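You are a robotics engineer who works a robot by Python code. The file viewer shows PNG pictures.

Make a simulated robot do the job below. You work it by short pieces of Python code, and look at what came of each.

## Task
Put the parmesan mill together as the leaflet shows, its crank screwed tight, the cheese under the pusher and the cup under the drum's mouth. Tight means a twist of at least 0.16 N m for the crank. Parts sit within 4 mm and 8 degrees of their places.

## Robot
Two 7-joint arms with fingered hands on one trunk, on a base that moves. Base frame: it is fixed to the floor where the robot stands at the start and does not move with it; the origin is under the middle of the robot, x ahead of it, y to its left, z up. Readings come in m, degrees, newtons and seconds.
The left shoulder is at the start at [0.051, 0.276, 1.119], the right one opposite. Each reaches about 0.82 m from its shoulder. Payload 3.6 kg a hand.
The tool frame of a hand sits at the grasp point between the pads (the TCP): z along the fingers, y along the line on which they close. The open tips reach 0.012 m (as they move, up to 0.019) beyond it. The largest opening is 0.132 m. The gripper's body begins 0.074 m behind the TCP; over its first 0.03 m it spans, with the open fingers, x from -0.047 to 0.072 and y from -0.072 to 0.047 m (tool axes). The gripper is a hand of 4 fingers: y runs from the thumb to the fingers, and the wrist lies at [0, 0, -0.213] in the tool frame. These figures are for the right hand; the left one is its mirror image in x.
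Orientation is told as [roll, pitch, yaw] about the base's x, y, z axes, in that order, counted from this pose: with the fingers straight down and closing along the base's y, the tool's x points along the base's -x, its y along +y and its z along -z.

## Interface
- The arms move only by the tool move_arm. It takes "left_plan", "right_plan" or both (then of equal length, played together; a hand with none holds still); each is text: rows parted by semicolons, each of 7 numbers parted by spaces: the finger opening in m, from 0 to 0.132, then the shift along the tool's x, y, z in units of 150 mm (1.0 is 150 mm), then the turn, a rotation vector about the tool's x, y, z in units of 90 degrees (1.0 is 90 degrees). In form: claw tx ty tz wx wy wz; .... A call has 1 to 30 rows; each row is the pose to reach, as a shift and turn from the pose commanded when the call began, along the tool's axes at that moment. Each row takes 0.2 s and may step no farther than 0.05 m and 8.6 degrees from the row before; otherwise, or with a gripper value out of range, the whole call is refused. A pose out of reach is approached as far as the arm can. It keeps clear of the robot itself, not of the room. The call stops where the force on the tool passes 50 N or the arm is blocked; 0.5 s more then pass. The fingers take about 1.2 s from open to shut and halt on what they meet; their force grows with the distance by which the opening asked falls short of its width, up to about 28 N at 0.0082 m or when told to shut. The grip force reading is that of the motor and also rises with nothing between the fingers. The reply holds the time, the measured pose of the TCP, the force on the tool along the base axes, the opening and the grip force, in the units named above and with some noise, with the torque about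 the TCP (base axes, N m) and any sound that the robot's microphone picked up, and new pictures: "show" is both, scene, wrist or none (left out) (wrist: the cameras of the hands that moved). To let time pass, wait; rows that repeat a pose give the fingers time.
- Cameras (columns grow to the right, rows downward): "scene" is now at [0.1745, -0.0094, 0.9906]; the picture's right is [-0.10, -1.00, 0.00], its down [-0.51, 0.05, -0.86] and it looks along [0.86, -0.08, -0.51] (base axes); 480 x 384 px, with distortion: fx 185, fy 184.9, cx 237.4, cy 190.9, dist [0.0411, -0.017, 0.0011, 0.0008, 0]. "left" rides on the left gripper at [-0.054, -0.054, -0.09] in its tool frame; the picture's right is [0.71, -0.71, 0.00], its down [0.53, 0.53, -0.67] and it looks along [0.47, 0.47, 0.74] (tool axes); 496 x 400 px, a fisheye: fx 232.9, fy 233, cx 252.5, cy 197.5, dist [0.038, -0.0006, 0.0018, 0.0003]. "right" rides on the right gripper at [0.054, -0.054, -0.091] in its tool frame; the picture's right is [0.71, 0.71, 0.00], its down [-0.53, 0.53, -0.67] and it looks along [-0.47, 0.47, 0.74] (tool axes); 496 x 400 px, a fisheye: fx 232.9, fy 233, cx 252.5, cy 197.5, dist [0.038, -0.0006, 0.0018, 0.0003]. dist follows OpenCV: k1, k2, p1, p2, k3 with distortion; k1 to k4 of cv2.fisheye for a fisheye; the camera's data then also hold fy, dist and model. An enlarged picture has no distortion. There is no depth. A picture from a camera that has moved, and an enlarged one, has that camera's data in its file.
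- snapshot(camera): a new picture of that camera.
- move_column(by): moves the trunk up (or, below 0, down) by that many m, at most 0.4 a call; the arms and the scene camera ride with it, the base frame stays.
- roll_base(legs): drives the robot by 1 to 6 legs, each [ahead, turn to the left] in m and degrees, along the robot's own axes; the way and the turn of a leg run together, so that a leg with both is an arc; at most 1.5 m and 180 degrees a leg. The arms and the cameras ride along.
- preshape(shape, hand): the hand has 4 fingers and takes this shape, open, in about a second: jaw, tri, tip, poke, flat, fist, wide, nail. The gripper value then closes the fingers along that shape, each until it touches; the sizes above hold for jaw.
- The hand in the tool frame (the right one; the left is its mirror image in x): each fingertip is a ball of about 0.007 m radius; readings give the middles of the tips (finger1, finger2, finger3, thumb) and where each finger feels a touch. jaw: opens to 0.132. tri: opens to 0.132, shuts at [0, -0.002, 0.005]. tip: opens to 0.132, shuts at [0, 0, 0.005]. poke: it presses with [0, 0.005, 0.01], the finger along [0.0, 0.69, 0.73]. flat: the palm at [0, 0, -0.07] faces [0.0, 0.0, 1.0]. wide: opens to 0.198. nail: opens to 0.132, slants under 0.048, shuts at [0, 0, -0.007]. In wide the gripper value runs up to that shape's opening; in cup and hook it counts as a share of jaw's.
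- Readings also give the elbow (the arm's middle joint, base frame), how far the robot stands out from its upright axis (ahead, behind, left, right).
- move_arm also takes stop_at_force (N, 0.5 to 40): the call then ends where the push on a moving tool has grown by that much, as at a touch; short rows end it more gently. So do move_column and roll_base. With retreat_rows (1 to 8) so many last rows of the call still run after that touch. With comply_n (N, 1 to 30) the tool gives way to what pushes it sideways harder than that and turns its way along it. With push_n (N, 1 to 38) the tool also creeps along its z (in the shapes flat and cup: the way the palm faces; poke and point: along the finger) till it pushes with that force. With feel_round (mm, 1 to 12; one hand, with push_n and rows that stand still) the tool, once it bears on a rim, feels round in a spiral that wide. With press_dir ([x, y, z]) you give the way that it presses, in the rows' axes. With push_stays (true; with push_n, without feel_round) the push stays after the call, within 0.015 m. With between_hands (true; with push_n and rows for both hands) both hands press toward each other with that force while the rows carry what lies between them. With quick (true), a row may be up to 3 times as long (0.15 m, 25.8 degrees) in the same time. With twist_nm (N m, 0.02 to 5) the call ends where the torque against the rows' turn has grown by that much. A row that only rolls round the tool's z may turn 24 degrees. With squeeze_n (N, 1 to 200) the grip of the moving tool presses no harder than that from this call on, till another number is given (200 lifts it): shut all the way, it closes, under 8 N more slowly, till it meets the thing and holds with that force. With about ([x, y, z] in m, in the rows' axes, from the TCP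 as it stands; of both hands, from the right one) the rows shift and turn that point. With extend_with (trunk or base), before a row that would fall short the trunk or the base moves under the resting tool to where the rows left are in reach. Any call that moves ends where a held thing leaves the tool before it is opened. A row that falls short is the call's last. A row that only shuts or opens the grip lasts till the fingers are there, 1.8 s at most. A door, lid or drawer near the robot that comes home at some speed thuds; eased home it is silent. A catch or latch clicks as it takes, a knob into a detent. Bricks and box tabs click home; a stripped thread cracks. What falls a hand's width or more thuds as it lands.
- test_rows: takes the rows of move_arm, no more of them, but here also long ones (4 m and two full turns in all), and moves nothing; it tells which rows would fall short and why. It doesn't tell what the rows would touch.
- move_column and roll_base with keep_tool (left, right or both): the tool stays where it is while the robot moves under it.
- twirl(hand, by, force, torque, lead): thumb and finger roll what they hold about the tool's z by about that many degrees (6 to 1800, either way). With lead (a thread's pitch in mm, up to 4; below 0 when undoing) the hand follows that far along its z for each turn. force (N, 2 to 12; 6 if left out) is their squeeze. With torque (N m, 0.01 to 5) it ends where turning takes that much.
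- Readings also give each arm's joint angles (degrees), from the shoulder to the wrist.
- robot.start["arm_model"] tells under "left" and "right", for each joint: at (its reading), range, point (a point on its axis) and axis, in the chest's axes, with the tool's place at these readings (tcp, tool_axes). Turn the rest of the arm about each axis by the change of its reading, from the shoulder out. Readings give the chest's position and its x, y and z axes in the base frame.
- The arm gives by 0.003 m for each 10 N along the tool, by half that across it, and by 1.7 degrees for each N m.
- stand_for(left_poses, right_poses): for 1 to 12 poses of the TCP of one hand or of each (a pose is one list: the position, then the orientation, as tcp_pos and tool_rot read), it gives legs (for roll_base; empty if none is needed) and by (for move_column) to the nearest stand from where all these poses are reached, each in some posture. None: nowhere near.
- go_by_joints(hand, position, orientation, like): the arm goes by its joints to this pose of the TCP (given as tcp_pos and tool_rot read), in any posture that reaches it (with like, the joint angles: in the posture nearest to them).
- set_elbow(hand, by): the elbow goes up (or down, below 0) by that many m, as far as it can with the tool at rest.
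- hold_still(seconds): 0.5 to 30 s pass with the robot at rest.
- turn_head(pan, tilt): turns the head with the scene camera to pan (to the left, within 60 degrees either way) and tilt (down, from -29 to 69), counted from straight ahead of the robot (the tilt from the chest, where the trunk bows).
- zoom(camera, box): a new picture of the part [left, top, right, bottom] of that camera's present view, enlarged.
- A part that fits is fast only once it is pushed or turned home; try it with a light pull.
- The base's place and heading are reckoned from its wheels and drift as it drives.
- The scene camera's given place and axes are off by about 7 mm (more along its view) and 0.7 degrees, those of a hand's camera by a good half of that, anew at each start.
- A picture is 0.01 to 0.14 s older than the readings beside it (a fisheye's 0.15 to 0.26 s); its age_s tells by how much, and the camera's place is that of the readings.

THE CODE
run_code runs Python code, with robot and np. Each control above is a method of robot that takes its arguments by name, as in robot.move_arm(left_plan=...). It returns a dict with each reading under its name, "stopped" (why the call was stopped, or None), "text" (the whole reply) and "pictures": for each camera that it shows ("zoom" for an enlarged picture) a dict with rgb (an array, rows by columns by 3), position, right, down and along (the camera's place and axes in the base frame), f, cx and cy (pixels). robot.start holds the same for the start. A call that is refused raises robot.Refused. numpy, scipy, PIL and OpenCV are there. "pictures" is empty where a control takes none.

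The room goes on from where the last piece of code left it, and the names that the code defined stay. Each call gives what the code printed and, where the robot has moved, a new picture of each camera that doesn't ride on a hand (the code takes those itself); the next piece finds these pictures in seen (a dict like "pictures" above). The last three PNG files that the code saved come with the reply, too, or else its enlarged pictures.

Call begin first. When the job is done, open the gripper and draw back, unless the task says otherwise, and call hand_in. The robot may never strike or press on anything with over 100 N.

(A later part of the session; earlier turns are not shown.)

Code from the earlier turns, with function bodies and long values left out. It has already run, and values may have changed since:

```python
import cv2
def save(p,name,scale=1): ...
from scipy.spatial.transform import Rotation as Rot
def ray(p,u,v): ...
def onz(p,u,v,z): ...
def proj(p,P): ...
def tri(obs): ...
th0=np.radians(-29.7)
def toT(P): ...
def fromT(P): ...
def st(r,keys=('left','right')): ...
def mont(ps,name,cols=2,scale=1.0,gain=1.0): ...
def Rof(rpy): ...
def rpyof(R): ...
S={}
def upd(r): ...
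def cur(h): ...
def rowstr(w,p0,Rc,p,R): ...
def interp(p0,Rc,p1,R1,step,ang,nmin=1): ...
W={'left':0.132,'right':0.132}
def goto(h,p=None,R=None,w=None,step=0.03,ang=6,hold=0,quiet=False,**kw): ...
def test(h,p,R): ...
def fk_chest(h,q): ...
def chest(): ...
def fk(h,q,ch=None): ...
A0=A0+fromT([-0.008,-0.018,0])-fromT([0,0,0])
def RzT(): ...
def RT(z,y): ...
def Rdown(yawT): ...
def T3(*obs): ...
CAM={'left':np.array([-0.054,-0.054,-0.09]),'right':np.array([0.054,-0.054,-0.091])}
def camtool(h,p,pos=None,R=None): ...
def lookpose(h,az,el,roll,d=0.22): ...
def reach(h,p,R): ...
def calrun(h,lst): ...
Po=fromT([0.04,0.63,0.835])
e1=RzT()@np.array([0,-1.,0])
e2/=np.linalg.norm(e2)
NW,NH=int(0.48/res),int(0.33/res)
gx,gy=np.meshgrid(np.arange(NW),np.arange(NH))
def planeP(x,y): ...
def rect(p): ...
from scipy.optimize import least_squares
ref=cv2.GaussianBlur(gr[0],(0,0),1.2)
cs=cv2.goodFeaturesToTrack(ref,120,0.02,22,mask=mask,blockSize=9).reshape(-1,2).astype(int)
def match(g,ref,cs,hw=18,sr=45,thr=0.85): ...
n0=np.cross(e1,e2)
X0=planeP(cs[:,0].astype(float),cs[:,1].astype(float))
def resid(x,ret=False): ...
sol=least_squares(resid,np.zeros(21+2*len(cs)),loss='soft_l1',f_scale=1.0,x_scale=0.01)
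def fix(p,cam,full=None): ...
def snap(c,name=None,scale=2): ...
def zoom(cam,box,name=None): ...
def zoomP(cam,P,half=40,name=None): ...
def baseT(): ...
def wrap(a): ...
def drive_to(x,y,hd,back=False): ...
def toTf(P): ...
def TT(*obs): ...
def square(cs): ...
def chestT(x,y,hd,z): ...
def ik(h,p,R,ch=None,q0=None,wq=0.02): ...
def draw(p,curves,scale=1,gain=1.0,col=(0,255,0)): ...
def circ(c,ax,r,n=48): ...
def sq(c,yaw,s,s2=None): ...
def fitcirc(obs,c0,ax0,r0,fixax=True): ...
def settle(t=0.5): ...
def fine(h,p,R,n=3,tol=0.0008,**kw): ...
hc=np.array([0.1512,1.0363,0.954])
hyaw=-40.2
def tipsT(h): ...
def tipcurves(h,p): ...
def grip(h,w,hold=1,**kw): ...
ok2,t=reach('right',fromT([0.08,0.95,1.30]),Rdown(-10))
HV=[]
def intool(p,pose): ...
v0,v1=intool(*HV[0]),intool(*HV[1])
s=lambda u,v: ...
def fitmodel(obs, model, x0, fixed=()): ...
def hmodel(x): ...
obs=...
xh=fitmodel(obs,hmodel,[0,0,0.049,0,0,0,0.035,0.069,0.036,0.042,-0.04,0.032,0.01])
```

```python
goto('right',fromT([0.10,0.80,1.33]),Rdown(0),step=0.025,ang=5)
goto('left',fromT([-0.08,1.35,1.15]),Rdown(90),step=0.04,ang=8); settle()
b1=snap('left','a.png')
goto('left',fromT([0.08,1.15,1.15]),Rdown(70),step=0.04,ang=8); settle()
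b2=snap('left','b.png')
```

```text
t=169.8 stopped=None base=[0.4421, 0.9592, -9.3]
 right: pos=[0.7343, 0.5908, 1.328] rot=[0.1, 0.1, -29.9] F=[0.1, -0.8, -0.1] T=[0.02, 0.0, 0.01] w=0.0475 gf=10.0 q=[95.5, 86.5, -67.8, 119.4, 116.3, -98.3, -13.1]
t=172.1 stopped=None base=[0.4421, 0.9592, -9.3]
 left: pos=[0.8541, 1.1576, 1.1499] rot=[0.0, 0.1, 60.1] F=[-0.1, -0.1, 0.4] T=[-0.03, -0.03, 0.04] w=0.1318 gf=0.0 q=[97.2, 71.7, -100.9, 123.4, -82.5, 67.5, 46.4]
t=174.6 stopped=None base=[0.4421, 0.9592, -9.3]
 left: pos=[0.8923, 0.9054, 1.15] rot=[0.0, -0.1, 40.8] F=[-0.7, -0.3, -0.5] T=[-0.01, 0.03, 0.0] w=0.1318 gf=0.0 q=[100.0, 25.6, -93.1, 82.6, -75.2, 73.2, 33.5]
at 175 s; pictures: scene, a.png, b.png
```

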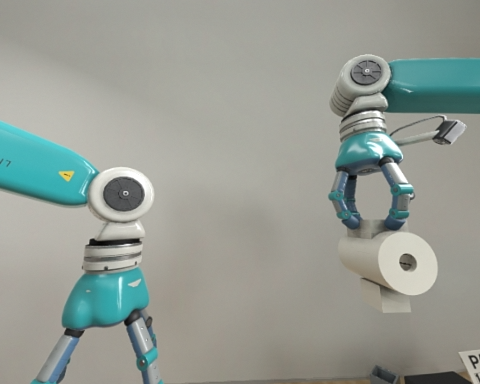

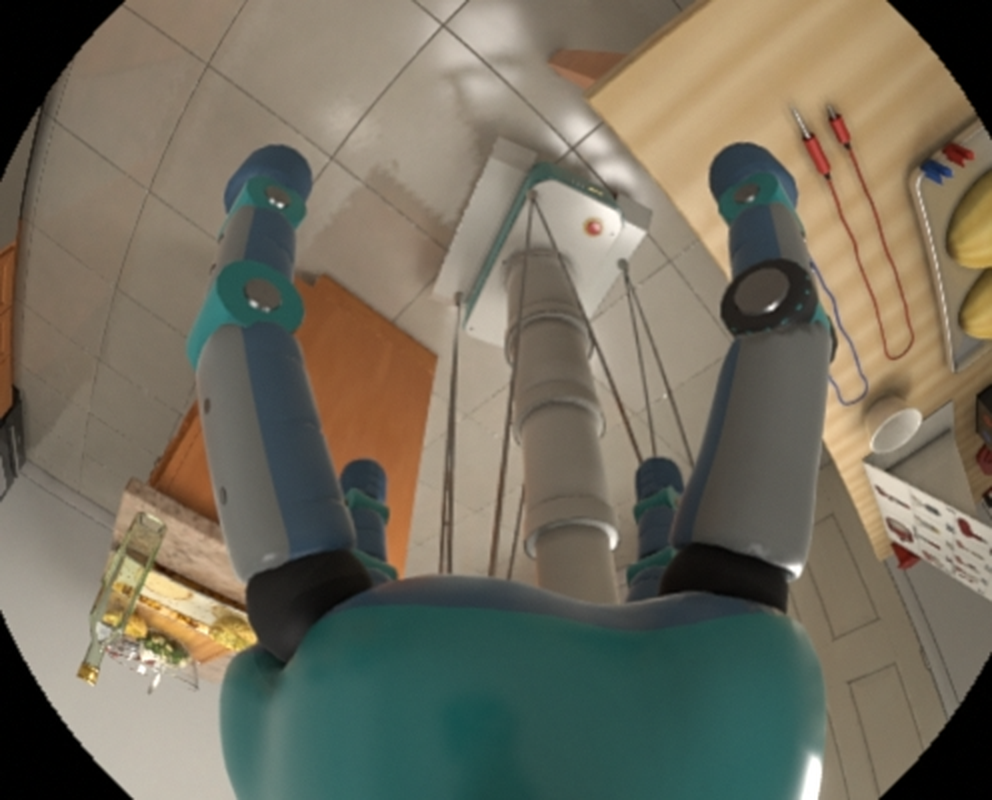

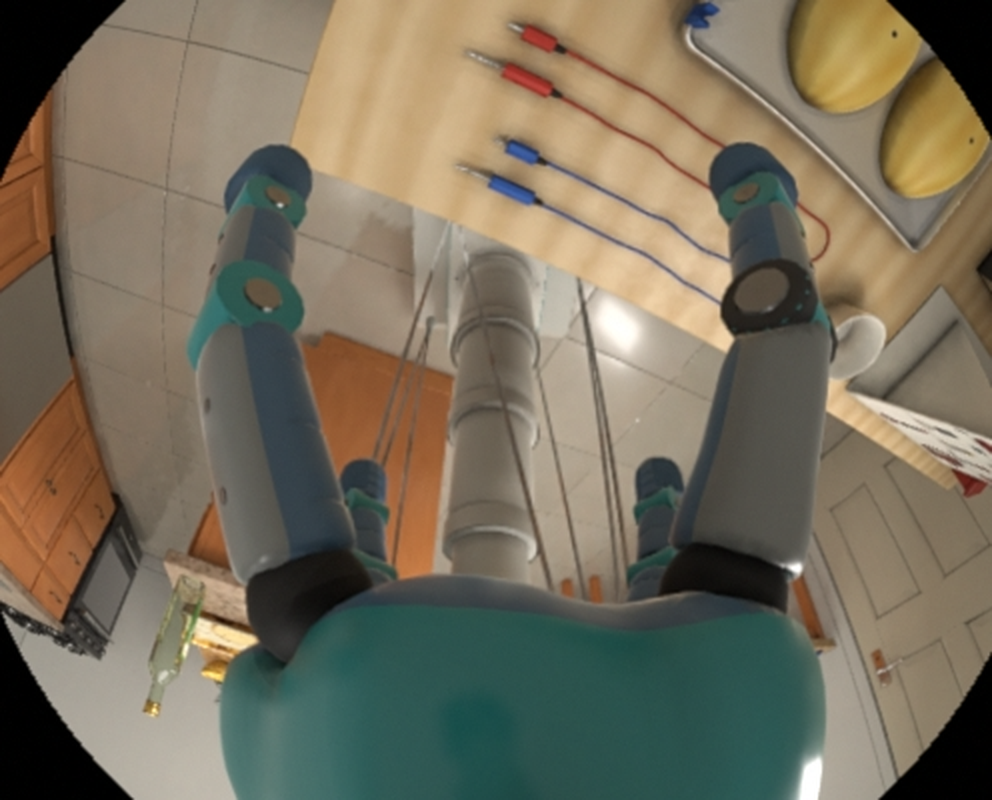

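```python
def toRob(P):
    b=S['robot x, y, heading']; return Rot.from_euler('z',b[2],degrees=True).as_matrix().T@(np.array(P)-[b[0],b[1],0])
def line3(pa,la,pb,lb,zs):
    ns=[]
    for p,l in((pa,la),(pb,lb)):
        o,d1=ray(p,l[0][0]/2,l[0][1]/2); _,d2=ray(p,l[1][0]/2,l[1][1]/2); n=np.cross(d1,d2); ns.append((n,n@o))
    for z in zs: print(toRob(np.linalg.solve([ns[0][0],ns[1][0],[0,0,1]],[ns[0][1],ns[1][1],z])).round(3),end=' ')
    print()
line3(b1,[(533,195),(640,460)],b2,[(467,258),(552,590)],[0.2,0.5,0.8,1.1])
line3(b1,[(625,265),(692,460)],b2,[(580,280),(615,590)],[0.2,0.5,0.8,1.1])
line3(b1,[(625,265),(692,460)],b2,[(580,280),(628,590)],[0.2,0.5,0.8,1.1])
print(toRob(onz(b1,500/2,138/2,0.12)),toRob(onz(b1,652/2,212/2,0.12)),toRob(onz(b1,433/2,293/2,0.12)))
peg=np.array([0.354,0.248,0]); ma=104; mv=np.array([np.cos(np.radians(ma)),np.sin(np.radians(ma)),0]); up=np.array([0,0,1.])
def chk(name,h,p,R,ch,q0):
    q,e,o=ik(h,fromT(p),R,ch,q0); print(f'{name:8s}',q.round(0),'e',round(e,1),'elbow',toT(o[3]),'wrist',toT(o[5])); return q
qR=[63,39,-60,85,73,-92,-40]; qL=[97,56,-66,98,-73,100,-24]
for stand in [(-0.19,0.35,10,1.30),(-0.21,0.35,20,1.30)]:
    ch=chestT(*stand); print(stand)
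    chk('housing','right',peg+1.027*up,Rdown(14),ch,qR)
    chk('drumpick','right',[0.2,0.095,0.90],Rdown(0),ch,qR)
    chk('crankpk','right',[0.39,0.08,0.85],Rdown(0),ch,qR)
    chk('screw','right',peg+0.977*up-0.07*mv,RT(mv,[0,0,1]),ch,[40,50,-50,90,80,-40,0])
    for d in(0.15,0.04): chk('drumin','left',peg+0.977*up+d*mv,RT(-mv-0.33*up,[0,0,1]),ch,[70,50,-70,90,-100,40,0])
    chk('chute','left',[0.447,0.571,0.885],Rdown(0),ch,qL)
    chk('cheese','left',[0.431,0.44,0.87],Rdown(0),ch,qL)
    chk('cheese','right',[0.431,0.44,0.87],Rdown(0),ch,qR)
```

```text
[0.181 0.113 0.2  ] [0.157 0.054 0.5  ] [ 0.132 -0.004  0.8  ] [ 0.108 -0.062  1.1  ] 
[ 0.115 -0.176  0.2  ] [ 0.116 -0.155  0.5  ] [ 0.118 -0.133  0.8  ] [ 0.119 -0.111  1.1  ] 
[ 0.12 -0.17  0.2 ] [ 0.114 -0.157  0.5  ] [ 0.109 -0.144  0.8  ] [ 0.103 -0.131  1.1  ] 
[0.24478921 0.21397251 0.12      ] [ 0.24206523 -0.20985173  0.12      ] [-0.21460071  0.21525671  0.12      ]
(-0.19, 0.35, 10, 1.3)
housing  [ 65.  39. -59.  81.  74. -93. -43.] e 0.0 elbow [0.19  0.01  1.234] wrist [0.354 0.248 1.24 ]
drumpick [ 34.  65. -61. 116.  61. -76. -22.] e 0.0 elbow [ 0.071 -0.151  1.194] wrist [0.2   0.095 1.113]
crankpk  [ 49.  42. -60.  57.  71. -71. -58.] e 0.0 elbow [ 0.147 -0.037  1.167] wrist [0.39  0.08  1.063]
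screw    [  49.   29.  -38.   11.  141. -102. -120.] e 20.3 elbow [0.154 0.024 1.145] wrist [ 0.396 -0.027  0.995]
drumin   [ 51.  23. -64.  62. -43.  38.  89.] e 0.0 elbow [0.033 0.733 1.132] wrist [0.269 0.59  1.044]
drumin   [ 56.   1. -55.  39. -53.  41.  89.] e 0.0 elbow [0.055 0.616 1.134] wrist [0.295 0.483 1.044]
chute    [ 74.   3. -88.  11. -84.  56. -78.] e 55.7 elbow [0.092 0.604 1.206] wrist [0.362 0.579 1.106]
cheese   [ 75.  -8. -91.  11. -86.  52. -66.] e 65.7 elbow [0.078 0.547 1.2  ] wrist [0.335 0.469 1.093]
cheese   [ 73.  -5. -85.  11.  89. -55. -49.] e 54.9 elbow [0.138 0.244 1.199] wrist [0.361 0.393 1.092]
(-0.21, 0.35, 20, 1.3)
housing  [ 58.  53. -55.  90.  76. -92. -39.] e 0.0 elbow [ 0.207 -0.002  1.239] wrist [0.354 0.248 1.24 ]
drumpick [ 27.  78. -61. 121.  62. -67. -17.] e 0.0 elbow [ 0.101 -0.147  1.237] wrist [0.2   0.095 1.113]
crankpk  [ 40.  56. -57.  67.  74. -68. -54.] e 0.0 elbow [ 0.16  -0.053  1.178] wrist [0.39  0.08  1.063]
screw    [  42.   36.  -16.   11.  128. -108. -121.] e 8.8 elbow [0.174 0.033 1.139] wrist [ 0.411 -0.027  0.985]
drumin   [ 64.  -8. -40.  12. -58.  63.  74.] e 0.8 elbow [0.008 0.609 1.171] wrist [0.268 0.589 1.044]
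drumin   [ 69. -17. -69.  11. -28.  45.  75.] e 28.2 elbow [0.004 0.549 1.181] wrist [0.256 0.479 1.059]
chute    [ 76.  -6. -89.  11. -87.  46. -78.] e 101.4 elbow [0.024 0.603 1.208] wrist [0.295 0.582 1.107]
cheese   [ 76. -15. -92.  11. -88.  44. -67.] e 109.5 elbow [0.013 0.55  1.201] wrist [0.273 0.482 1.095]
cheese   [ 71.   4. -79.  11.  87. -60. -50.] e 34.7 elbow [0.163 0.262 1.197] wrist [0.387 0.411 1.089]
at 175 s; pictures: none, as the robot has not moved
```

```python
goto('left',fromT([-0.02,1.30,1.32]),Rdown(20),step=0.04,ang=8)
print(S['stands out'])
r=drive_to(-0.40,0.30,10)
r=upd(robot.turn_head(pan=-10,tilt=35)); settle()
ph=snap('scene','a.png')
print(toT(cur('right')[0]),toT(cur('left')[0]),S['right_gripper_width'])
```

```text
t=177.0 stopped=None base=[0.4421, 0.9592, -9.3]
 left: pos=[0.8782, 1.0781, 1.3223] rot=[0.0, 0.0, -9.9] F=[0.6, 0.4, 0.0] T=[0.01, -0.03, -0.02] w=0.1318 gf=0.0 q=[107.0, 61.1, -80.5, 104.7, -64.6, 91.4, -24.6]
[0.495, 0.261, 0.507, 0.609]
[[0, -115.64027774791896], [0.6788372411705179, 0], [0, 105.24027774791898]] None [-0.443  0.272 10.6  ]
[-0.041  0.025  1.328] [-0.074  0.532  1.322] 0.0479
at 193 s; pictures: scene, a.png
```

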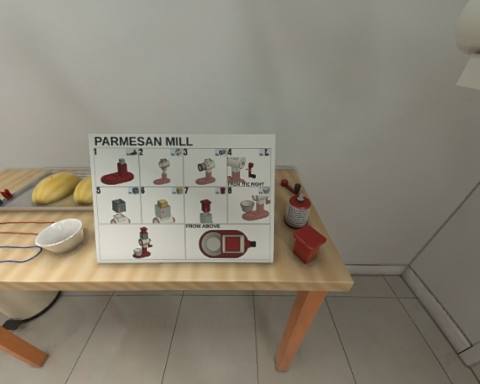

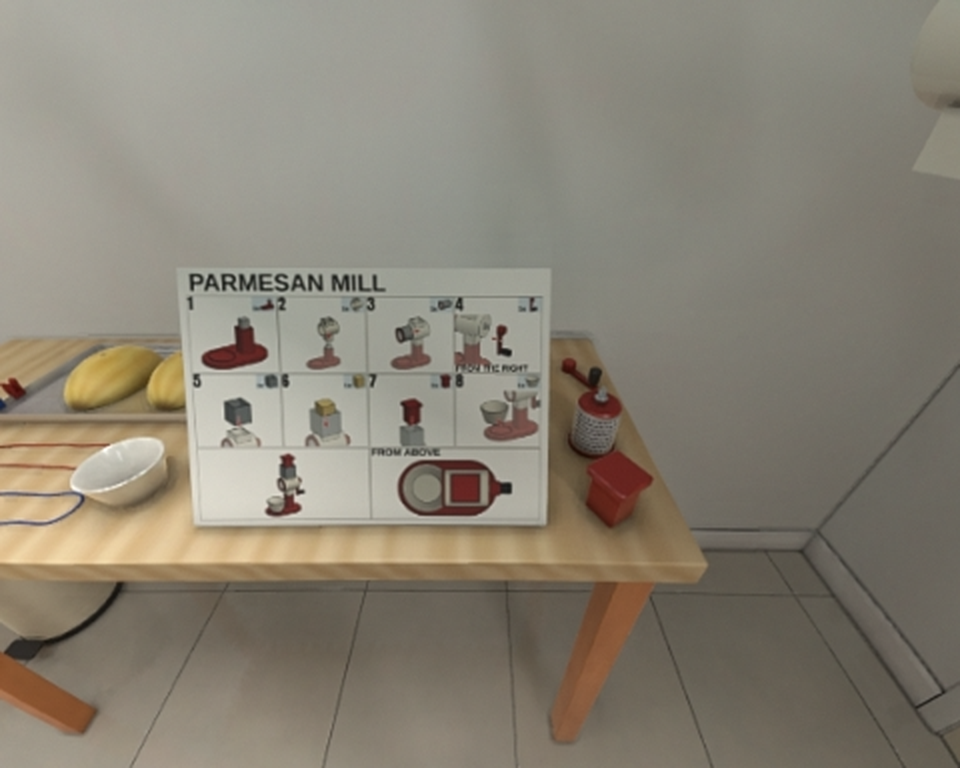

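```python
x=sol.x; pl=x[18:21]; ab=x[21:].reshape(-1,2)
XL=X0+np.outer(ab[:,0],e1)+np.outer(ab[:,1],e2)+np.outer(pl[0]+pl[1]*((X0-Po)@e1)+pl[2]*((X0-Po)@e2),n0)
XLT=np.array([toTf(q) for q in XL])     # leaflet features in table frame
# affine map ref pixel -> table-frame 3D (projective fit in the plane)
c0=XLT.mean(0); U,_,Vt=np.linalg.svd(XLT-c0); ab2=(XLT-c0)@Vt[:2].T
Href,_=cv2.findHomography(cs.astype(float),ab2*1000)
def refP(xy):
    a=cv2.perspectiveTransform(np.array(xy,float).reshape(-1,1,2),Href).reshape(-1,2)/1000; return c0+a@Vt[:2]
GPT=refP(np.c_[gx.ravel(),gy.ravel()])
print('leaflet normal',Vt[2].round(3))
def fromTn(P): return np.array(P)@RzT().T+A0
def localize(cam='scene',it=2):
    global A0,th0
    p=snap(cam)
    if cam=='scene':
        uv=proj(p,fromTn(XLT)); lo=np.maximum(uv.min(0)-25,0);hi=np.minimum(uv.max(0)+25,[479,383]); p=zoom('scene',[*lo,*hi])
    for k in range(it):
        uv=proj(p,fromTn(GPT)).reshape(NH,NW,2).astype(np.float32)
        g=cv2.cvtColor(cv2.remap(p['rgb'],uv[...,0],uv[...,1],cv2.INTER_CUBIC),cv2.COLOR_RGB2GRAY)
        m=match(cv2.GaussianBlur(g,(0,0),1.0),ref,cs,sr=80 if k==0 else 20,thr=0.8); ids=np.array(list(m))
        d=fromTn(refP([m[i] for i in ids]))-p['position']; d/=np.linalg.norm(d,axis=1)[:,None]
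        def f(x):
            v=XLT[ids]@Rot.from_euler('z',x[2]).as_matrix().T+[x[0],x[1],x[3]]-p['position']; L=np.linalg.norm(v,axis=1)[:,None]
            return np.r_[((v/L-d)*L*1000).ravel(),x[3]*3000]
        so=least_squares(f,[A0[0],A0[1],th0,0],x_scale=0.001)
        b0=baseT(); A0=np.array([so.x[0],so.x[1],0]); th0=so.x[2]
        print(len(ids),'rms',np.sqrt(np.mean(so.fun**2)).round(2),'dz',so.x[3].round(4),b0,'->',baseT().round(3))
localize()
print('corner',toT(onz(ph,706/2,563/2,0.838)),toT(onz(ph,10/2,563/2,0.838)),'leg',toT(onz(ph,552/2,740/2,0)),toT(onz(ph,575/2,742/2,0)))
```

```text
leaflet normal [-0.865  0.016  0.501]
95 rms 0.25 dz 0.0002 [-0.443  0.272 10.6  ] -> [-0.4    0.261 10.236]
108 rms 0.12 dz 0.0003 [-0.4        0.261     10.2355164] -> [-0.4    0.261 10.179]
corner [-0.007  0.028  0.838] [0.001 0.801 0.838] leg [0.021 0.099 0.   ] [0.018 0.044 0.   ]
at 193 s; pictures: 287_zoom.png
```

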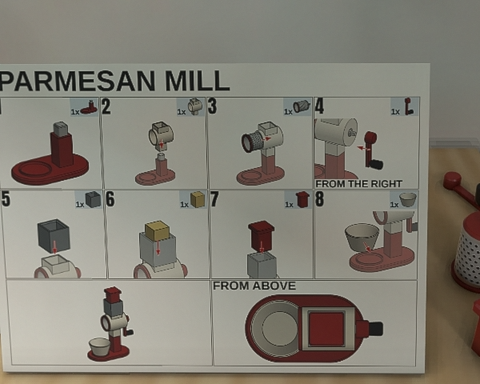

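```python
r=upd(robot.roll_base(legs=[[0,7.5],[0.222,0]])); print(r['stopped'],baseT())
r=upd(robot.turn_head(pan=-10,tilt=45)); settle()
localize()
r=upd(robot.turn_head(pan=-25,tilt=69)); settle()
ph=snap('scene','a.png')
print(toT(cur('right')[0]),toT(cur('left')[0]),S['right_gripper_width'],S['chest position'])
```

```text
None [-0.193       0.335      17.87903843]
108 rms 0.13 dz 0.0004 [-0.193       0.335      17.87903843] -> [-0.195  0.334 17.707]
107 rms 0.12 dz 0.0004 [-0.195       0.334      17.70703815] -> [-0.195  0.334 17.7  ]
[0.241 0.143 1.328] [0.142 0.641 1.321] 0.0479 [0.2208, 0.3598, 1.3607]
at 199 s; pictures: scene, a.png
```

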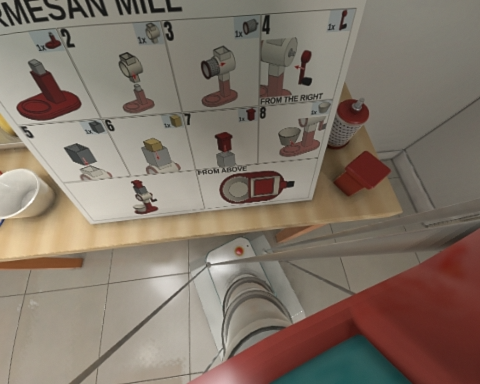

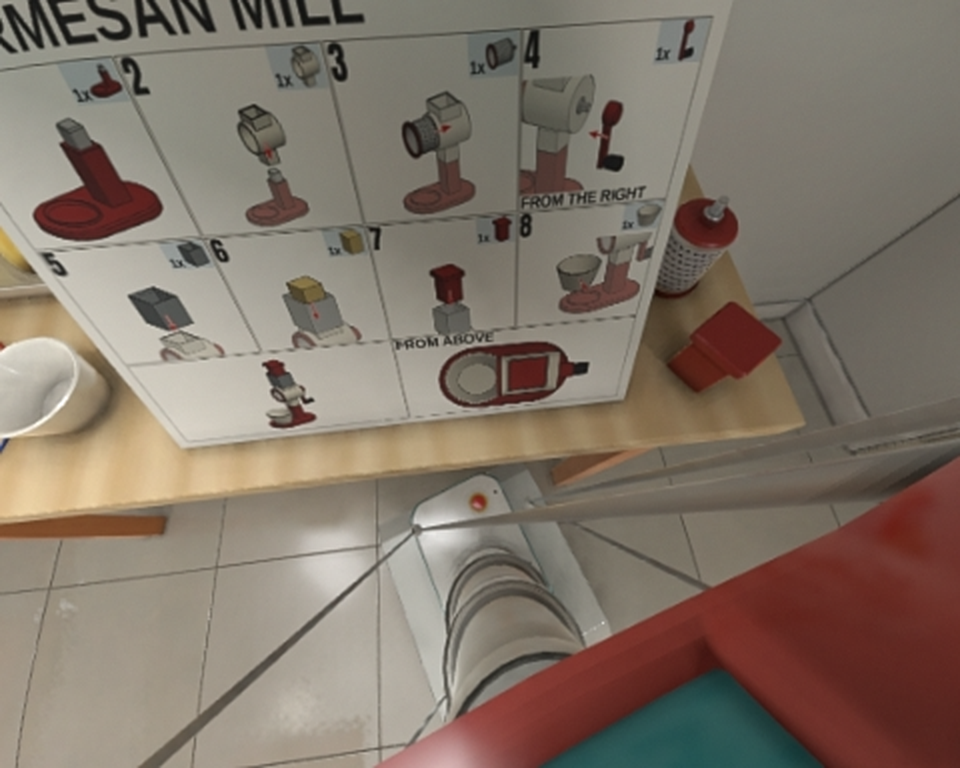

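```python
r=upd(robot.roll_base(legs=[[0,-7.0],[0.018,0]])); print(r['stopped'],baseT())
r=upd(robot.turn_head(pan=-10,tilt=45)); settle(); localize()
goto('right',fromT([0.33,0.13,1.28]),Rdown(14),step=0.025,ang=5)
goto('right',fromT([0.40,0.20,1.13]),Rdown(14),step=0.025,ang=5); settle(1)
g1=snap('right','a.png'); zg1=zoomP('right',fromT([0.354,0.255,0.93]),50,'z1.png')
print(toT(S['right_elbow']))
```

```text
None [-0.173       0.337      11.20026015]
108 rms 0.12 dz 0.0004 [-0.173       0.337      11.20026015] -> [-0.173  0.337 11.322]
108 rms 0.13 dz 0.0004 [-0.173       0.337      11.32204144] -> [-0.173  0.337 11.315]
t=204.6 stopped=None base=[0.24, 0.354, -17.9]
 right: pos=[0.5767, -0.0721, 1.2802] rot=[-0.2, 0.0, -15.4] F=[-0.2, -0.3, -1.5] T=[-0.01, 0.0, 0.0] w=0.0479 gf=10.1 q=[88.5, 71.5, -69.4, 100.5, 104.3, -96.6, -43.4]
t=206.7 stopped=None base=[0.24, 0.354, -17.9]
 right: pos=[0.6711, -0.0463, 1.1279] rot=[-0.2, 0.1, -15.3] F=[0.4, 0.3, -0.6] T=[0.02, -0.03, 0.0] w=0.0478 gf=9.7 q=[79.6, 50.8, -77.8, 80.3, 92.3, -82.8, -47.4]
[ 0.211 -0.022  1.378]
at 208 s; pictures: scene, a.png, z1.png
```

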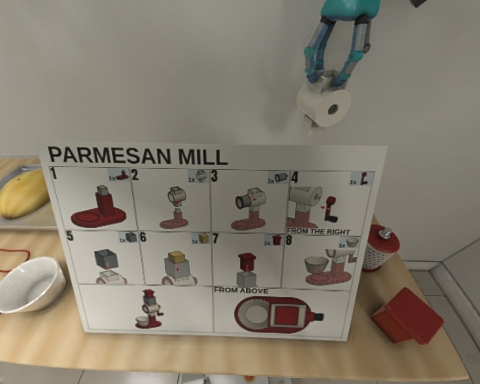

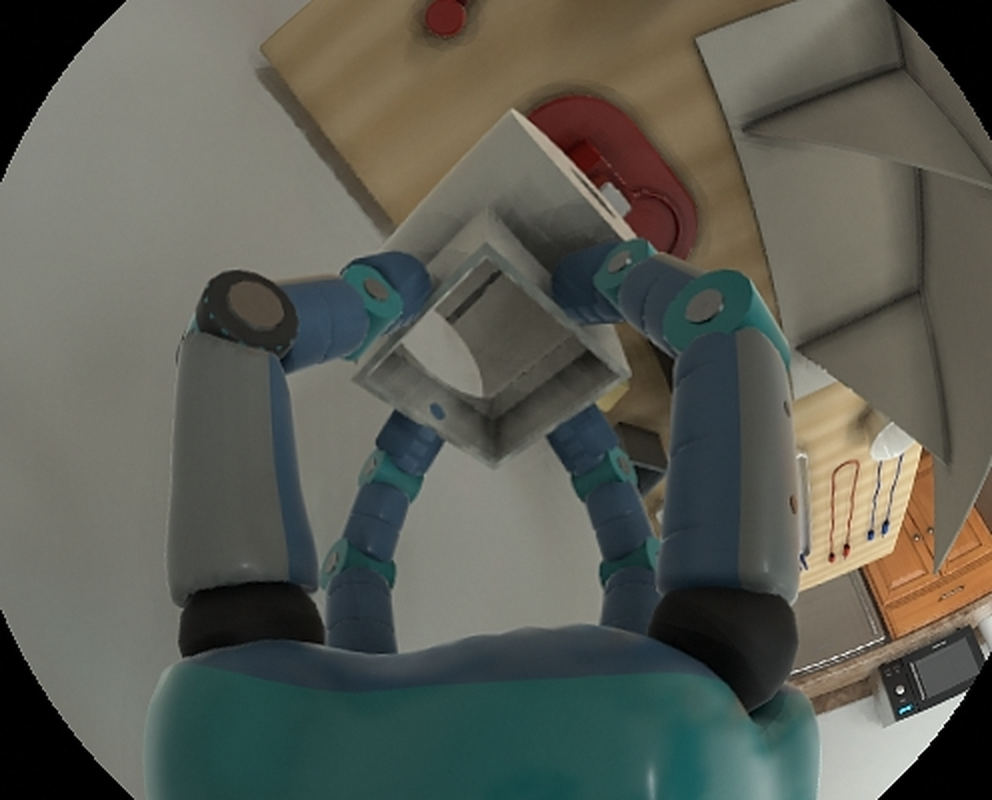

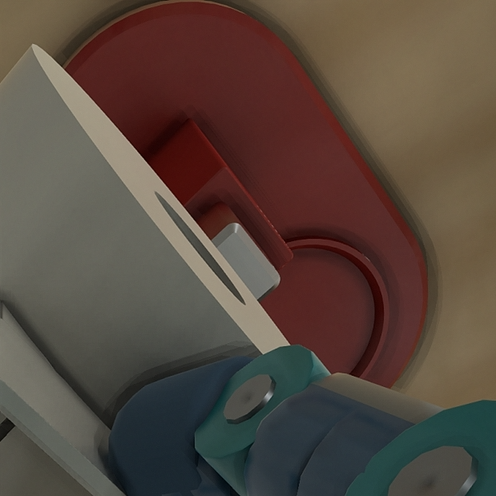

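```python
goto('right',fromT([0.40,0.18,1.15]),Rdown(104),step=0.025,ang=5); settle(1)
g1=snap('right'); zg1=zoomP('right',fromT([0.354,0.255,0.93]),50,'z1.png')
def aim(h,pos,target,camside,off=10):
    # tool pose at pos (table frame) with target about `off` deg from tool z toward the camera's view; camera lies toward camside
    pos=np.array(pos,float); z=np.array(target)-pos; z/=np.linalg.norm(z)
    c=np.array(camside,float); c-=z*(c@z); c/=np.linalg.norm(c)
    z2=z*np.cos(np.radians(off))+c*np.sin(np.radians(off)); c=c*np.cos(np.radians(off))-z*np.sin(np.radians(off)); z=z2
    t=np.cross(z,c)
    y=(-c+t)/np.sqrt(2) if h=='right' else (-c-t)/np.sqrt(2)
    R=RT(z,y); return fromT(pos),R
pL,RL=aim('left',[0.29,0.47,1.13],[0.354,0.25,0.95],[1,0,0.3],5)
print(RzT().T@RL@CAM['left'])
q=chk('obs','left',toTf(pL),RL,chest(),S['left_joint angles'])
print(reach('left',fromT([0.27,0.56,1.27]),RL)[1][:300])
```

```text
t=212.0 stopped=None base=[0.2401, 0.354, -17.9]
 right: pos=[0.6649, -0.063, 1.1513] rot=[0.0, -0.2, 75.0] F=[-0.1, 0.5, -1.2] T=[0.03, 0.02, 0.0] w=0.0478 gf=10.2 q=[79.0, 53.6, -74.5, 81.1, 92.5, -85.4, -139.7]
[0.04374218 0.07441652 0.08050343]
obs      [ 68.  49. -77.  99. -73.  28. -16.] e 0.0 elbow [0.032 0.834 1.322] wrist [0.226 0.63  1.255]
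every row is in reach
left fingertips at the last pose, as now bent (base frame): [[0.805, 0.334, 1.249], [0.717, 0.372, 1.212], [0.664, 0.324, 1.287], [0.752, 0.286, 1.324]]
at 213 s; pictures: scene, z1.png
```

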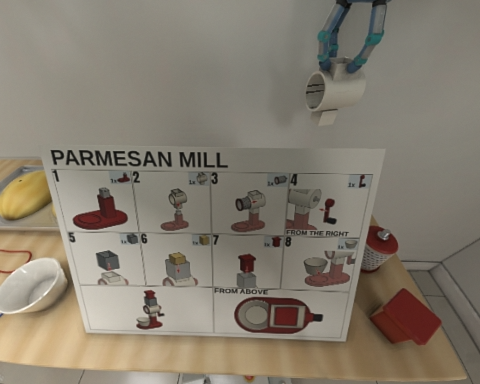

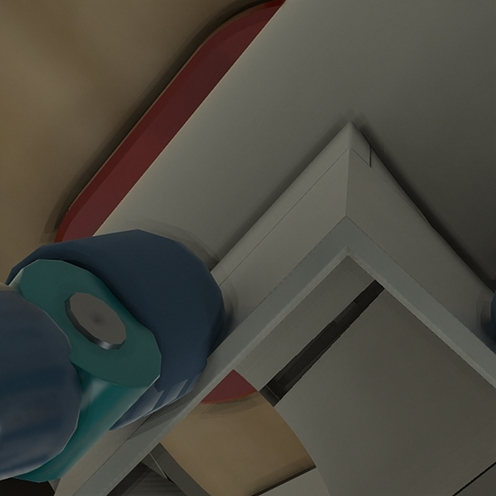

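```python
LP=refP([[26,28],[626,26],[636,460],[22,460]]); print(LP.round(3))
def dbox(P,c,hs,R=np.eye(3)):
    q=np.abs((P-c)@R)-hs; return np.linalg.norm(np.maximum(q,0),axis=1)+np.minimum(q.max(1),0)
_a=(LP[0]-LP[1]);_a/=np.linalg.norm(_a);_b=LP[0]-LP[3];_b-=_a*(_b@_a);_h=np.linalg.norm(_b);_b/=_h
OBST={'leaf':lambda P:dbox(P,LP.mean(0),np.array([np.linalg.norm(LP[2]-LP[3])/2+.003,_h/2+.003,0.004]),np.stack([_a,_b,np.cross(_a,_b)],1)),
 'strut':lambda P:np.min([dbox(P,np.array([0.17,y,0.88]),np.array([0.055,0.004,0.05])) for y in(0.27,0.53)]+[dbox(P,np.array([0.165,y,0.97]),np.array([0.03,0.004,0.06])) for y in(0.27,0.53)],0),
 'box':lambda P:dbox(P,np.array([0.33,0.508,0.893]),np.array([0.044,0.072,0.056])),
 'wall':lambda P:0.535-P[:,0],
 'table':lambda P:dbox(P,np.array([0.26,0.68,0.8]),np.array([0.27,0.66,0.038]))}
def spheres(h,pT,RTb,o=None,w=None):
    w=W[h] if w is None else w; R=RzT().T@RTb; sx=1 if h=='right' else -1; L=[]
    rt=w/2+0.007; rk=max(0.035+0.28*w,rt-0.005)
    for d in[(1,0),(0,1),(-1,0),(0,-1)]:
        for r_,z_,s_ in[(rt,0.005,0.009),((rt+rk)/2,-0.012,0.009),(rk,-0.03,0.011),((rk+0.04)/2,-0.055,0.011),(0.04,-0.08,0.012)]: L.append(('finger',[d[0]*r_,d[1]*r_,z_],s_))
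    L+=[('palm',[0,0,-0.115],0.05),('palm',[0,0,-0.16],0.042),('wrist',[0,0,-0.213],0.055),('cam',[sx*0.06,-0.06,-0.103],0.026)]
    nm=[l[0] for l in L]; P=np.array([l[1] for l in L])@R.T+pT; rr=[l[2] for l in L]
    if o is not None:
        oT=np.array([toTf(x) for x in o]); t=np.linspace(0,1,8)[:,None]
        P=np.r_[P,oT[3]+(oT[5]-oT[3])*t,oT[1]+(oT[3]-oT[1])*t]; rr+=[0.06]*8+[0.07]*8; nm+=['fore']*8+['upper']*8
    return nm,P,np.array(rr)
def clear(h,p=None,R=None,q0=None,w=None,ch=None,thr=0.04,other=True):
    if p is None: p,R=cur(h)
    q,e,o=ik(h,p,R,ch,q0); nm,P,rr=spheres(h,toTf(p),R,o,w); out=[]
    for k,f in OBST.items():
        d=f(P)-rr; i=np.argmin(d)
        if d[i]<thr: out.append(f'{k}:{nm[i]} {d[i]*1000:.0f}')
    if other and ch is None:
        g='left' if h=='right' else 'right'; pg,Rg=cur(g); n2,P2,r2=spheres(g,toTf(pg),Rg,fk(g,S[g+'_joint angles'])[2])
        D=np.linalg.norm(P[:,None]-P2[None],axis=2)-rr[:,None]-r2[None]; i,j=np.unravel_index(np.argmin(D),D.shape)
        if D[i,j]<thr: out.append(f'other:{nm[i]}-{n2[j]} {D[i,j]*1000:.0f}')
    print(h,q.round(0),'e',round(e,1),'elbow',toT(o[3]),out); return q
pL,RL=aim('left',[0.32,0.47,1.12],[0.354,0.25,0.95],[1,0,0.3],5)
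clear('left',pL,RL,w=0.11)
print(reach('left',fromT([0.30,0.56,1.25]),RL)[1][:100])
```

```text
[[0.191 0.615 1.105]
 [0.183 0.193 1.105]
 [0.034 0.2   0.846]
 [0.041 0.617 0.846]]
left [ 65.  42. -71.  83. -60.  40. -34.] e 0.0 elbow [0.047 0.807 1.295] []
every row is in reach
left fingertips at the last pose, as now bent (base frame): [[0.829, 0.313, 1.
at 213 s; pictures: scene
```

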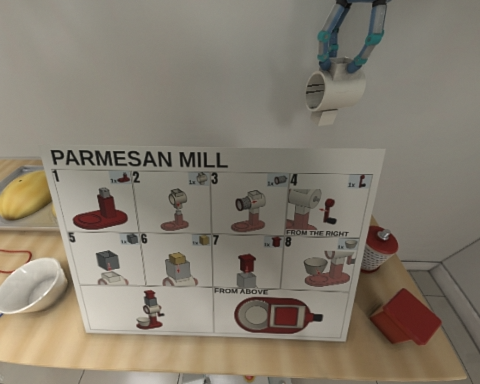

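```python
goto('left',fromT([0.30,0.56,1.25]),RL,w=0.11,step=0.03,ang=6); clear('left')
goto('left',pL,RL,step=0.025); settle(1); clear('left')
l1=snap('left','a.png'); zl1=zoomP('left',fromT([0.354,0.255,0.92]),42,'z1.png')
```

```text
t=215.7 stopped=None base=[0.2401, 0.354, -17.9]
 left: pos=[0.7599, 0.3182, 1.2505] rot=[-52.2, 18.7, -0.6] F=[0.1, -0.1, 0.4] T=[-0.01, -0.01, 0.03] w=0.1076 gf=0.1 q=[73.3, 60.5, -67.0, 92.1, -47.2, 51.2, -33.3]
left [ 73.  61. -67.  92. -47.  51. -33.] e 0.0 elbow [0.002 0.868 1.379] []
t=217.8 stopped=None base=[0.2401, 0.354, -17.9]
 left: pos=[0.7367, 0.2285, 1.1199] rot=[-52.3, 18.4, -0.8] F=[0.3, 0.1, 0.7] T=[-0.04, -0.01, 0.0] w=0.1076 gf=0.0 q=[67.8, 42.4, -74.9, 83.2, -55.1, 38.0, -36.3]
left [ 68.  43. -75.  83. -55.  38. -36.] e 0.0 elbow [0.05  0.807 1.309] []
at 219 s; pictures: scene, a.png, z1.png
```

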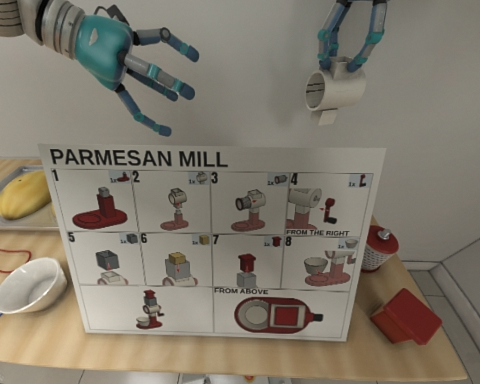

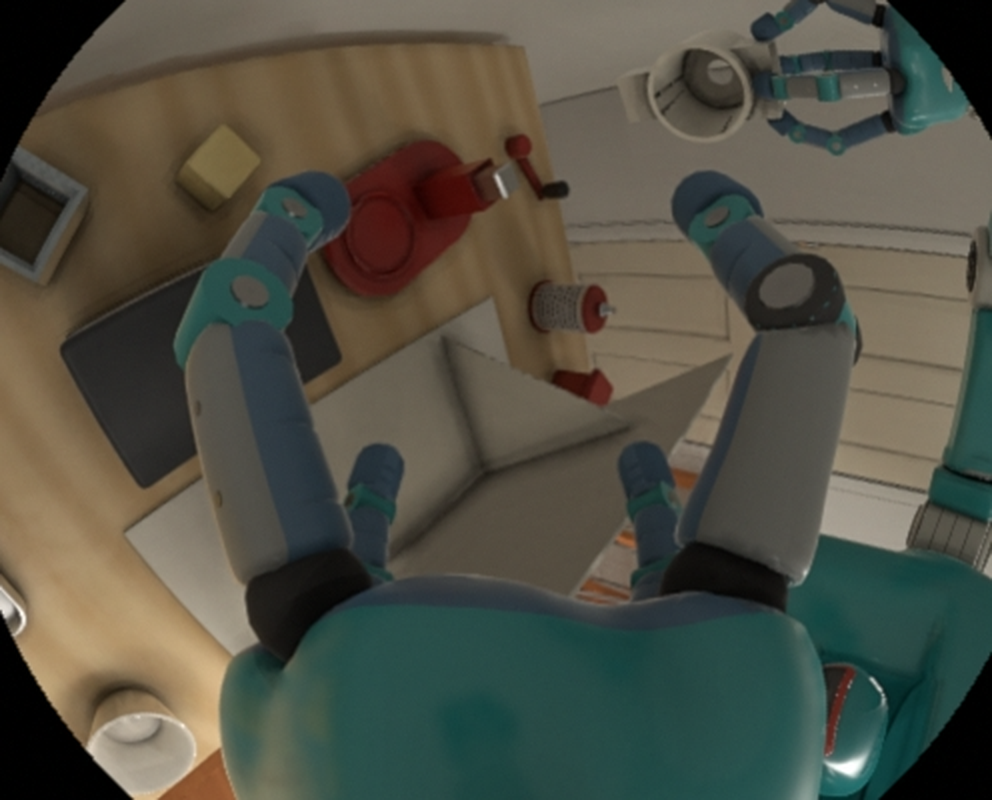

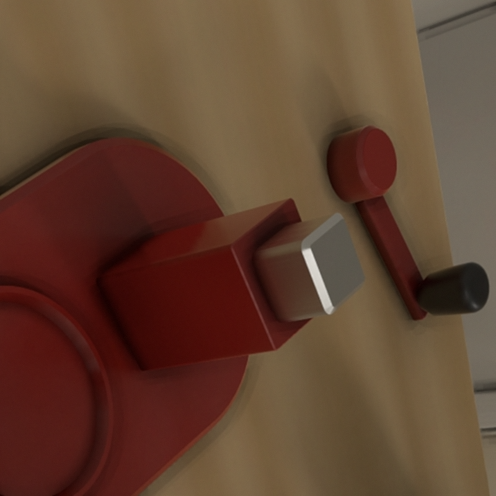

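```python
goto('right',fromT([0.30,0.215,1.15]),Rdown(104),step=0.02,ang=5); settle(1); clear('right')
zg2=zoomP('right',fromT([0.354,0.255,0.92]),45,'z2.png')
zl1=zoomP('left',fromT([0.354,0.255,0.91]),42,'z1.png')
```

```text
t=220.7 stopped=None base=[0.2401, 0.354, -17.9]
 right: pos=[0.5916, 0.0169, 1.1494] rot=[0.1, -0.1, 74.9] F=[-0.5, 0.8, -1.0] T=[0.04, 0.01, -0.01] w=0.048 gf=10.1 q=[78.8, 57.7, -75.7, 106.9, 91.1, -83.4, -117.8]
right [  79.   57.  -76.  107.   91.  -83. -118.] e 0.0 elbow [ 0.202 -0.054  1.395] []
at 222 s; pictures: scene, z2.png, z1.png
```

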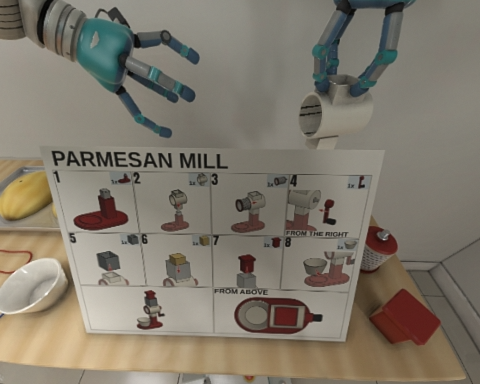

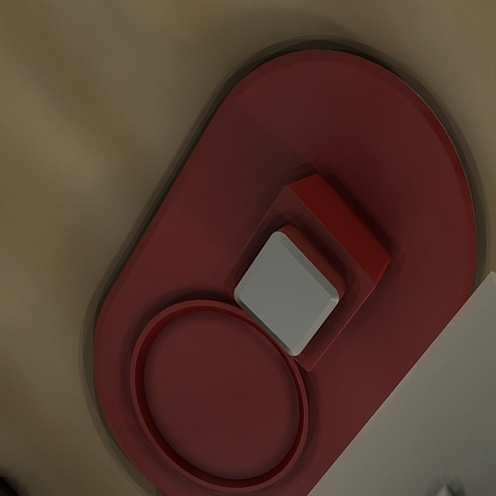

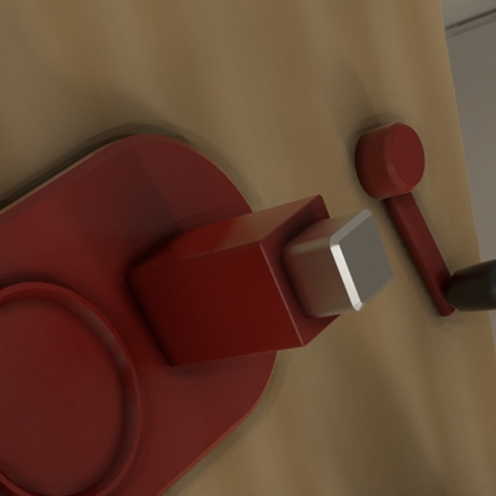

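```python
def picT(p):
    q=dict(p); q['position']=toTf(p['position'])
    for k in('right','down','along'): q[k]=RzT().T@np.array(p[k])
    return q
def fmodel(x):
    c=np.array([x[0],x[1],0]); R=Rot.from_euler('z',x[2]).as_matrix(); f=lambda P:np.atleast_2d(P)@R.T+c
    M={}
    for i in(-1,1):
        for j in(-1,1):
            k='%s%s'%('+' if i>0 else '-','+' if j>0 else '-')
            M['t'+k]=f([i*x[3]/2,j*x[3]/2,x[4]]); M['b'+k]=f([i*x[3]/2,j*x[3]/2,x[7]]); M['p'+k]=f([i*x[6]/2,j*x[6]/2,x[5]])
    M['ring']=f(circ([x[8],0,x[10]],[0,0,1],x[9],96)); return M
a_,b_=picT(zl1),picT(zg2)
obs=[(a_,k,[v]) for k,v in {'t+-':(260,241),'t++':(302,346),'t--':(321,195),'b+-':(130,272),'b++':(172,364),'p+-':(338,243),'p++':(361,302),'p-+':(393,274),'p--':(369,215)}.items()]
obs+=[(b_,k,[v]) for k,v in {'t--':(286,186),'t-+':(378,281),'t++':(309,371),'b--':(315,172),'b-+':(390,254),'p--':(281,236),'p-+':(334,297),'p++':(293,351),'p+-':(239,292)}.items()]
obs+=[(b_,'ring',[(130,372),(195,298),(270,330),(309,415),(240,494),(160,460)]),(a_,'ring',[(35,282),(100,315),(139,400),(120,475)])]
xf=fitmodel(obs,fmodel,[0.354,0.25,np.radians(104),0.036,0.915,0.943,0.022,0.85,0.06,0.033,0.855]); print(np.degrees(xf[2]))
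def footcurves(x):
    M=fmodel(x); return [np.concatenate([M[t+k] for k in('++','+-','--','-+','++')]) for t in 'tbp']+[M['ring']]
mont([draw(z,footcurves(xf),gain=1.5) for z in(zl1,zg2)],'a.png')
```

```text
x [0.352  0.2465 1.8113 0.0349 0.9259 0.9498 0.0198 0.8582 0.0732 0.0376
 0.8582] rms 0.55 max 1.3
103.77926313166154
at 222 s; pictures: a.png
```

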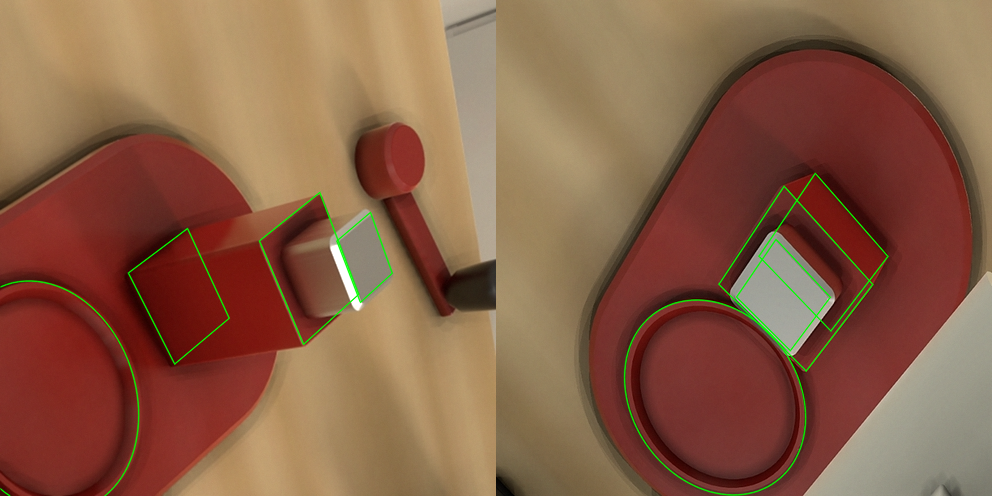

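```python
peg=np.array([0.352,0.2465,0]); ma=103.8
goto('right',fromT([0.352,0.2465,1.12]),Rdown(ma+0.5),step=0.02,ang=5)
fine('right',fromT([0.352,0.2465,1.085]),Rdown(ma+0.5)); clear('right')
def toolcurves(h,curves):
    p,R=cur(h); return [np.array([toTf(p+R@q) for q in np.atleast_2d(c)]) for c in curves]
def hcurves(x):
    M=hmodel(x); return [np.concatenate([M[k] for k in('n00','n01','n11','n10','n00')]),M['mouth'],M['in']]
zl2=zoomP('left',fromT([0.352,0.2465,0.985]),52)
mont([zl2,draw(zl2,footcurves(xf)+toolcurves('right',hcurves(xh)),gain=1.4)],'a.png',scale=1.4)
```

```text
t=223.0 stopped=None base=[0.24, 0.354, -17.9]
 right: pos=[0.6555, 0.0159, 1.1225] rot=[0.2, -0.1, 75.0] F=[-0.9, 0.4, -1.6] T=[-0.02, 0.0, 0.01] w=0.0479 gf=9.3 q=[78.4, 47.7, -76.6, 88.8, 89.4, -82.6, -126.4]
right at [0.3526 0.2462 1.0839] err mm [ 0.6 -0.3 -1.1] deg [ 0.07 -0.29 -0.18] F [-0.04, 0.33, -1.25]
right [  75.   46.  -78.   88.   86.  -79. -126.] e 0.0 elbow [ 0.219 -0.005  1.352] []
at 228 s; pictures: scene, a.png
```

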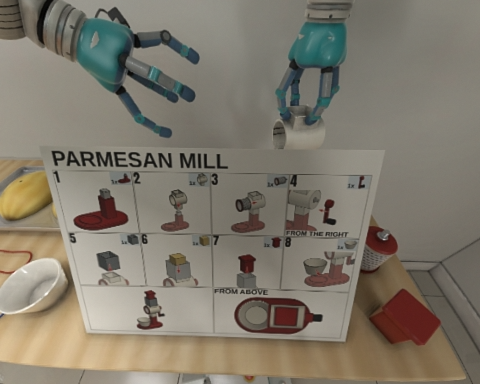

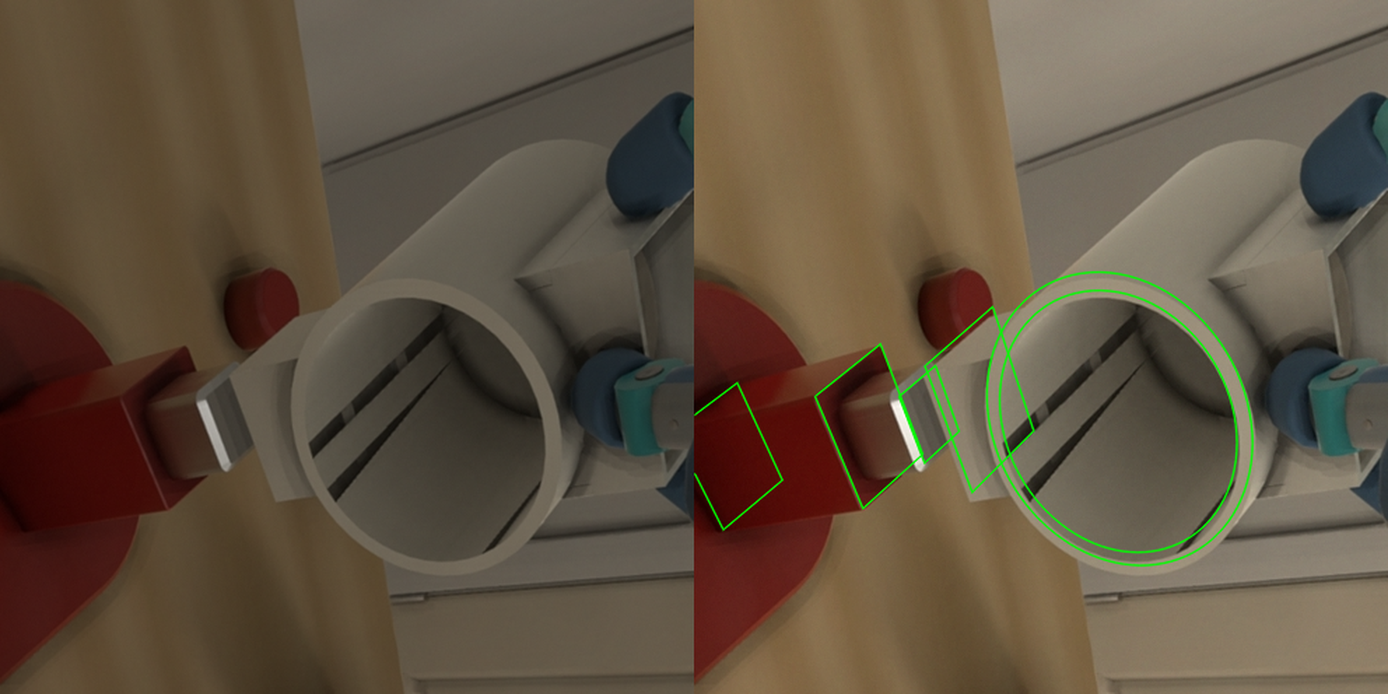

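```python
fine('right',fromT([0.3535,0.2465,1.072]),Rdown(ma+0.5))
r=goto('right',fromT([0.3535,0.2465,1.036]),Rdown(ma+0.5),step=0.003,stop_at_force=4)
print(toTf(cur('right')[0]),[l for l in r['text'].split('\n') if 'sound' in l or 'heard' in l])
r=settle(1); print(r['right_mean force'],r['right_wrist_torque'],r.get('right_touch'))
zl2=zoomP('left',fromT([0.352,0.2465,0.96]),52)
mont([zl2,draw(zl2,footcurves(xf)+toolcurves('right',hcurves(xh)),gain=1.4)],'a.png',scale=1.4)
```

```text
right at [0.3534 0.2452 1.0733] err mm [-0.1 -1.3  1.3] deg [ 0.12 -0.07  0.42] F [-0.05, -0.14, -1.13]
t=235.5 stopped=stopped in row 13 (right hand): the force on the tool changed by as much as was asked; the commanded pose now lies on the row's line, as far along as the tool got base=[0.2401, 0.354, -17.9]
 right: pos=[0.6552, 0.0175, 1.0385] rot=[0.0, 0.0, 75.0] F=[-0.5, 0.7, 0.7] T=[0.0, 0.02, -0.02] w=0.0472 gf=10.4 q=[71.1, 43.1, -79.4, 84.3, 82.5, -76.0, -127.3]
[0.35385578 0.24602818 1.0385    ] []
[-0.69, 0.32, -0.44] [-0.05, 0.0, -0.01] [[0.0238, -0.0001, 0.0053], [0.0006, 0.0256, 0.0039], [-0.0257, -0.0002, 0.005], [0.0002, -0.025, 0.0045]]
at 236 s; pictures: scene, a.png
```

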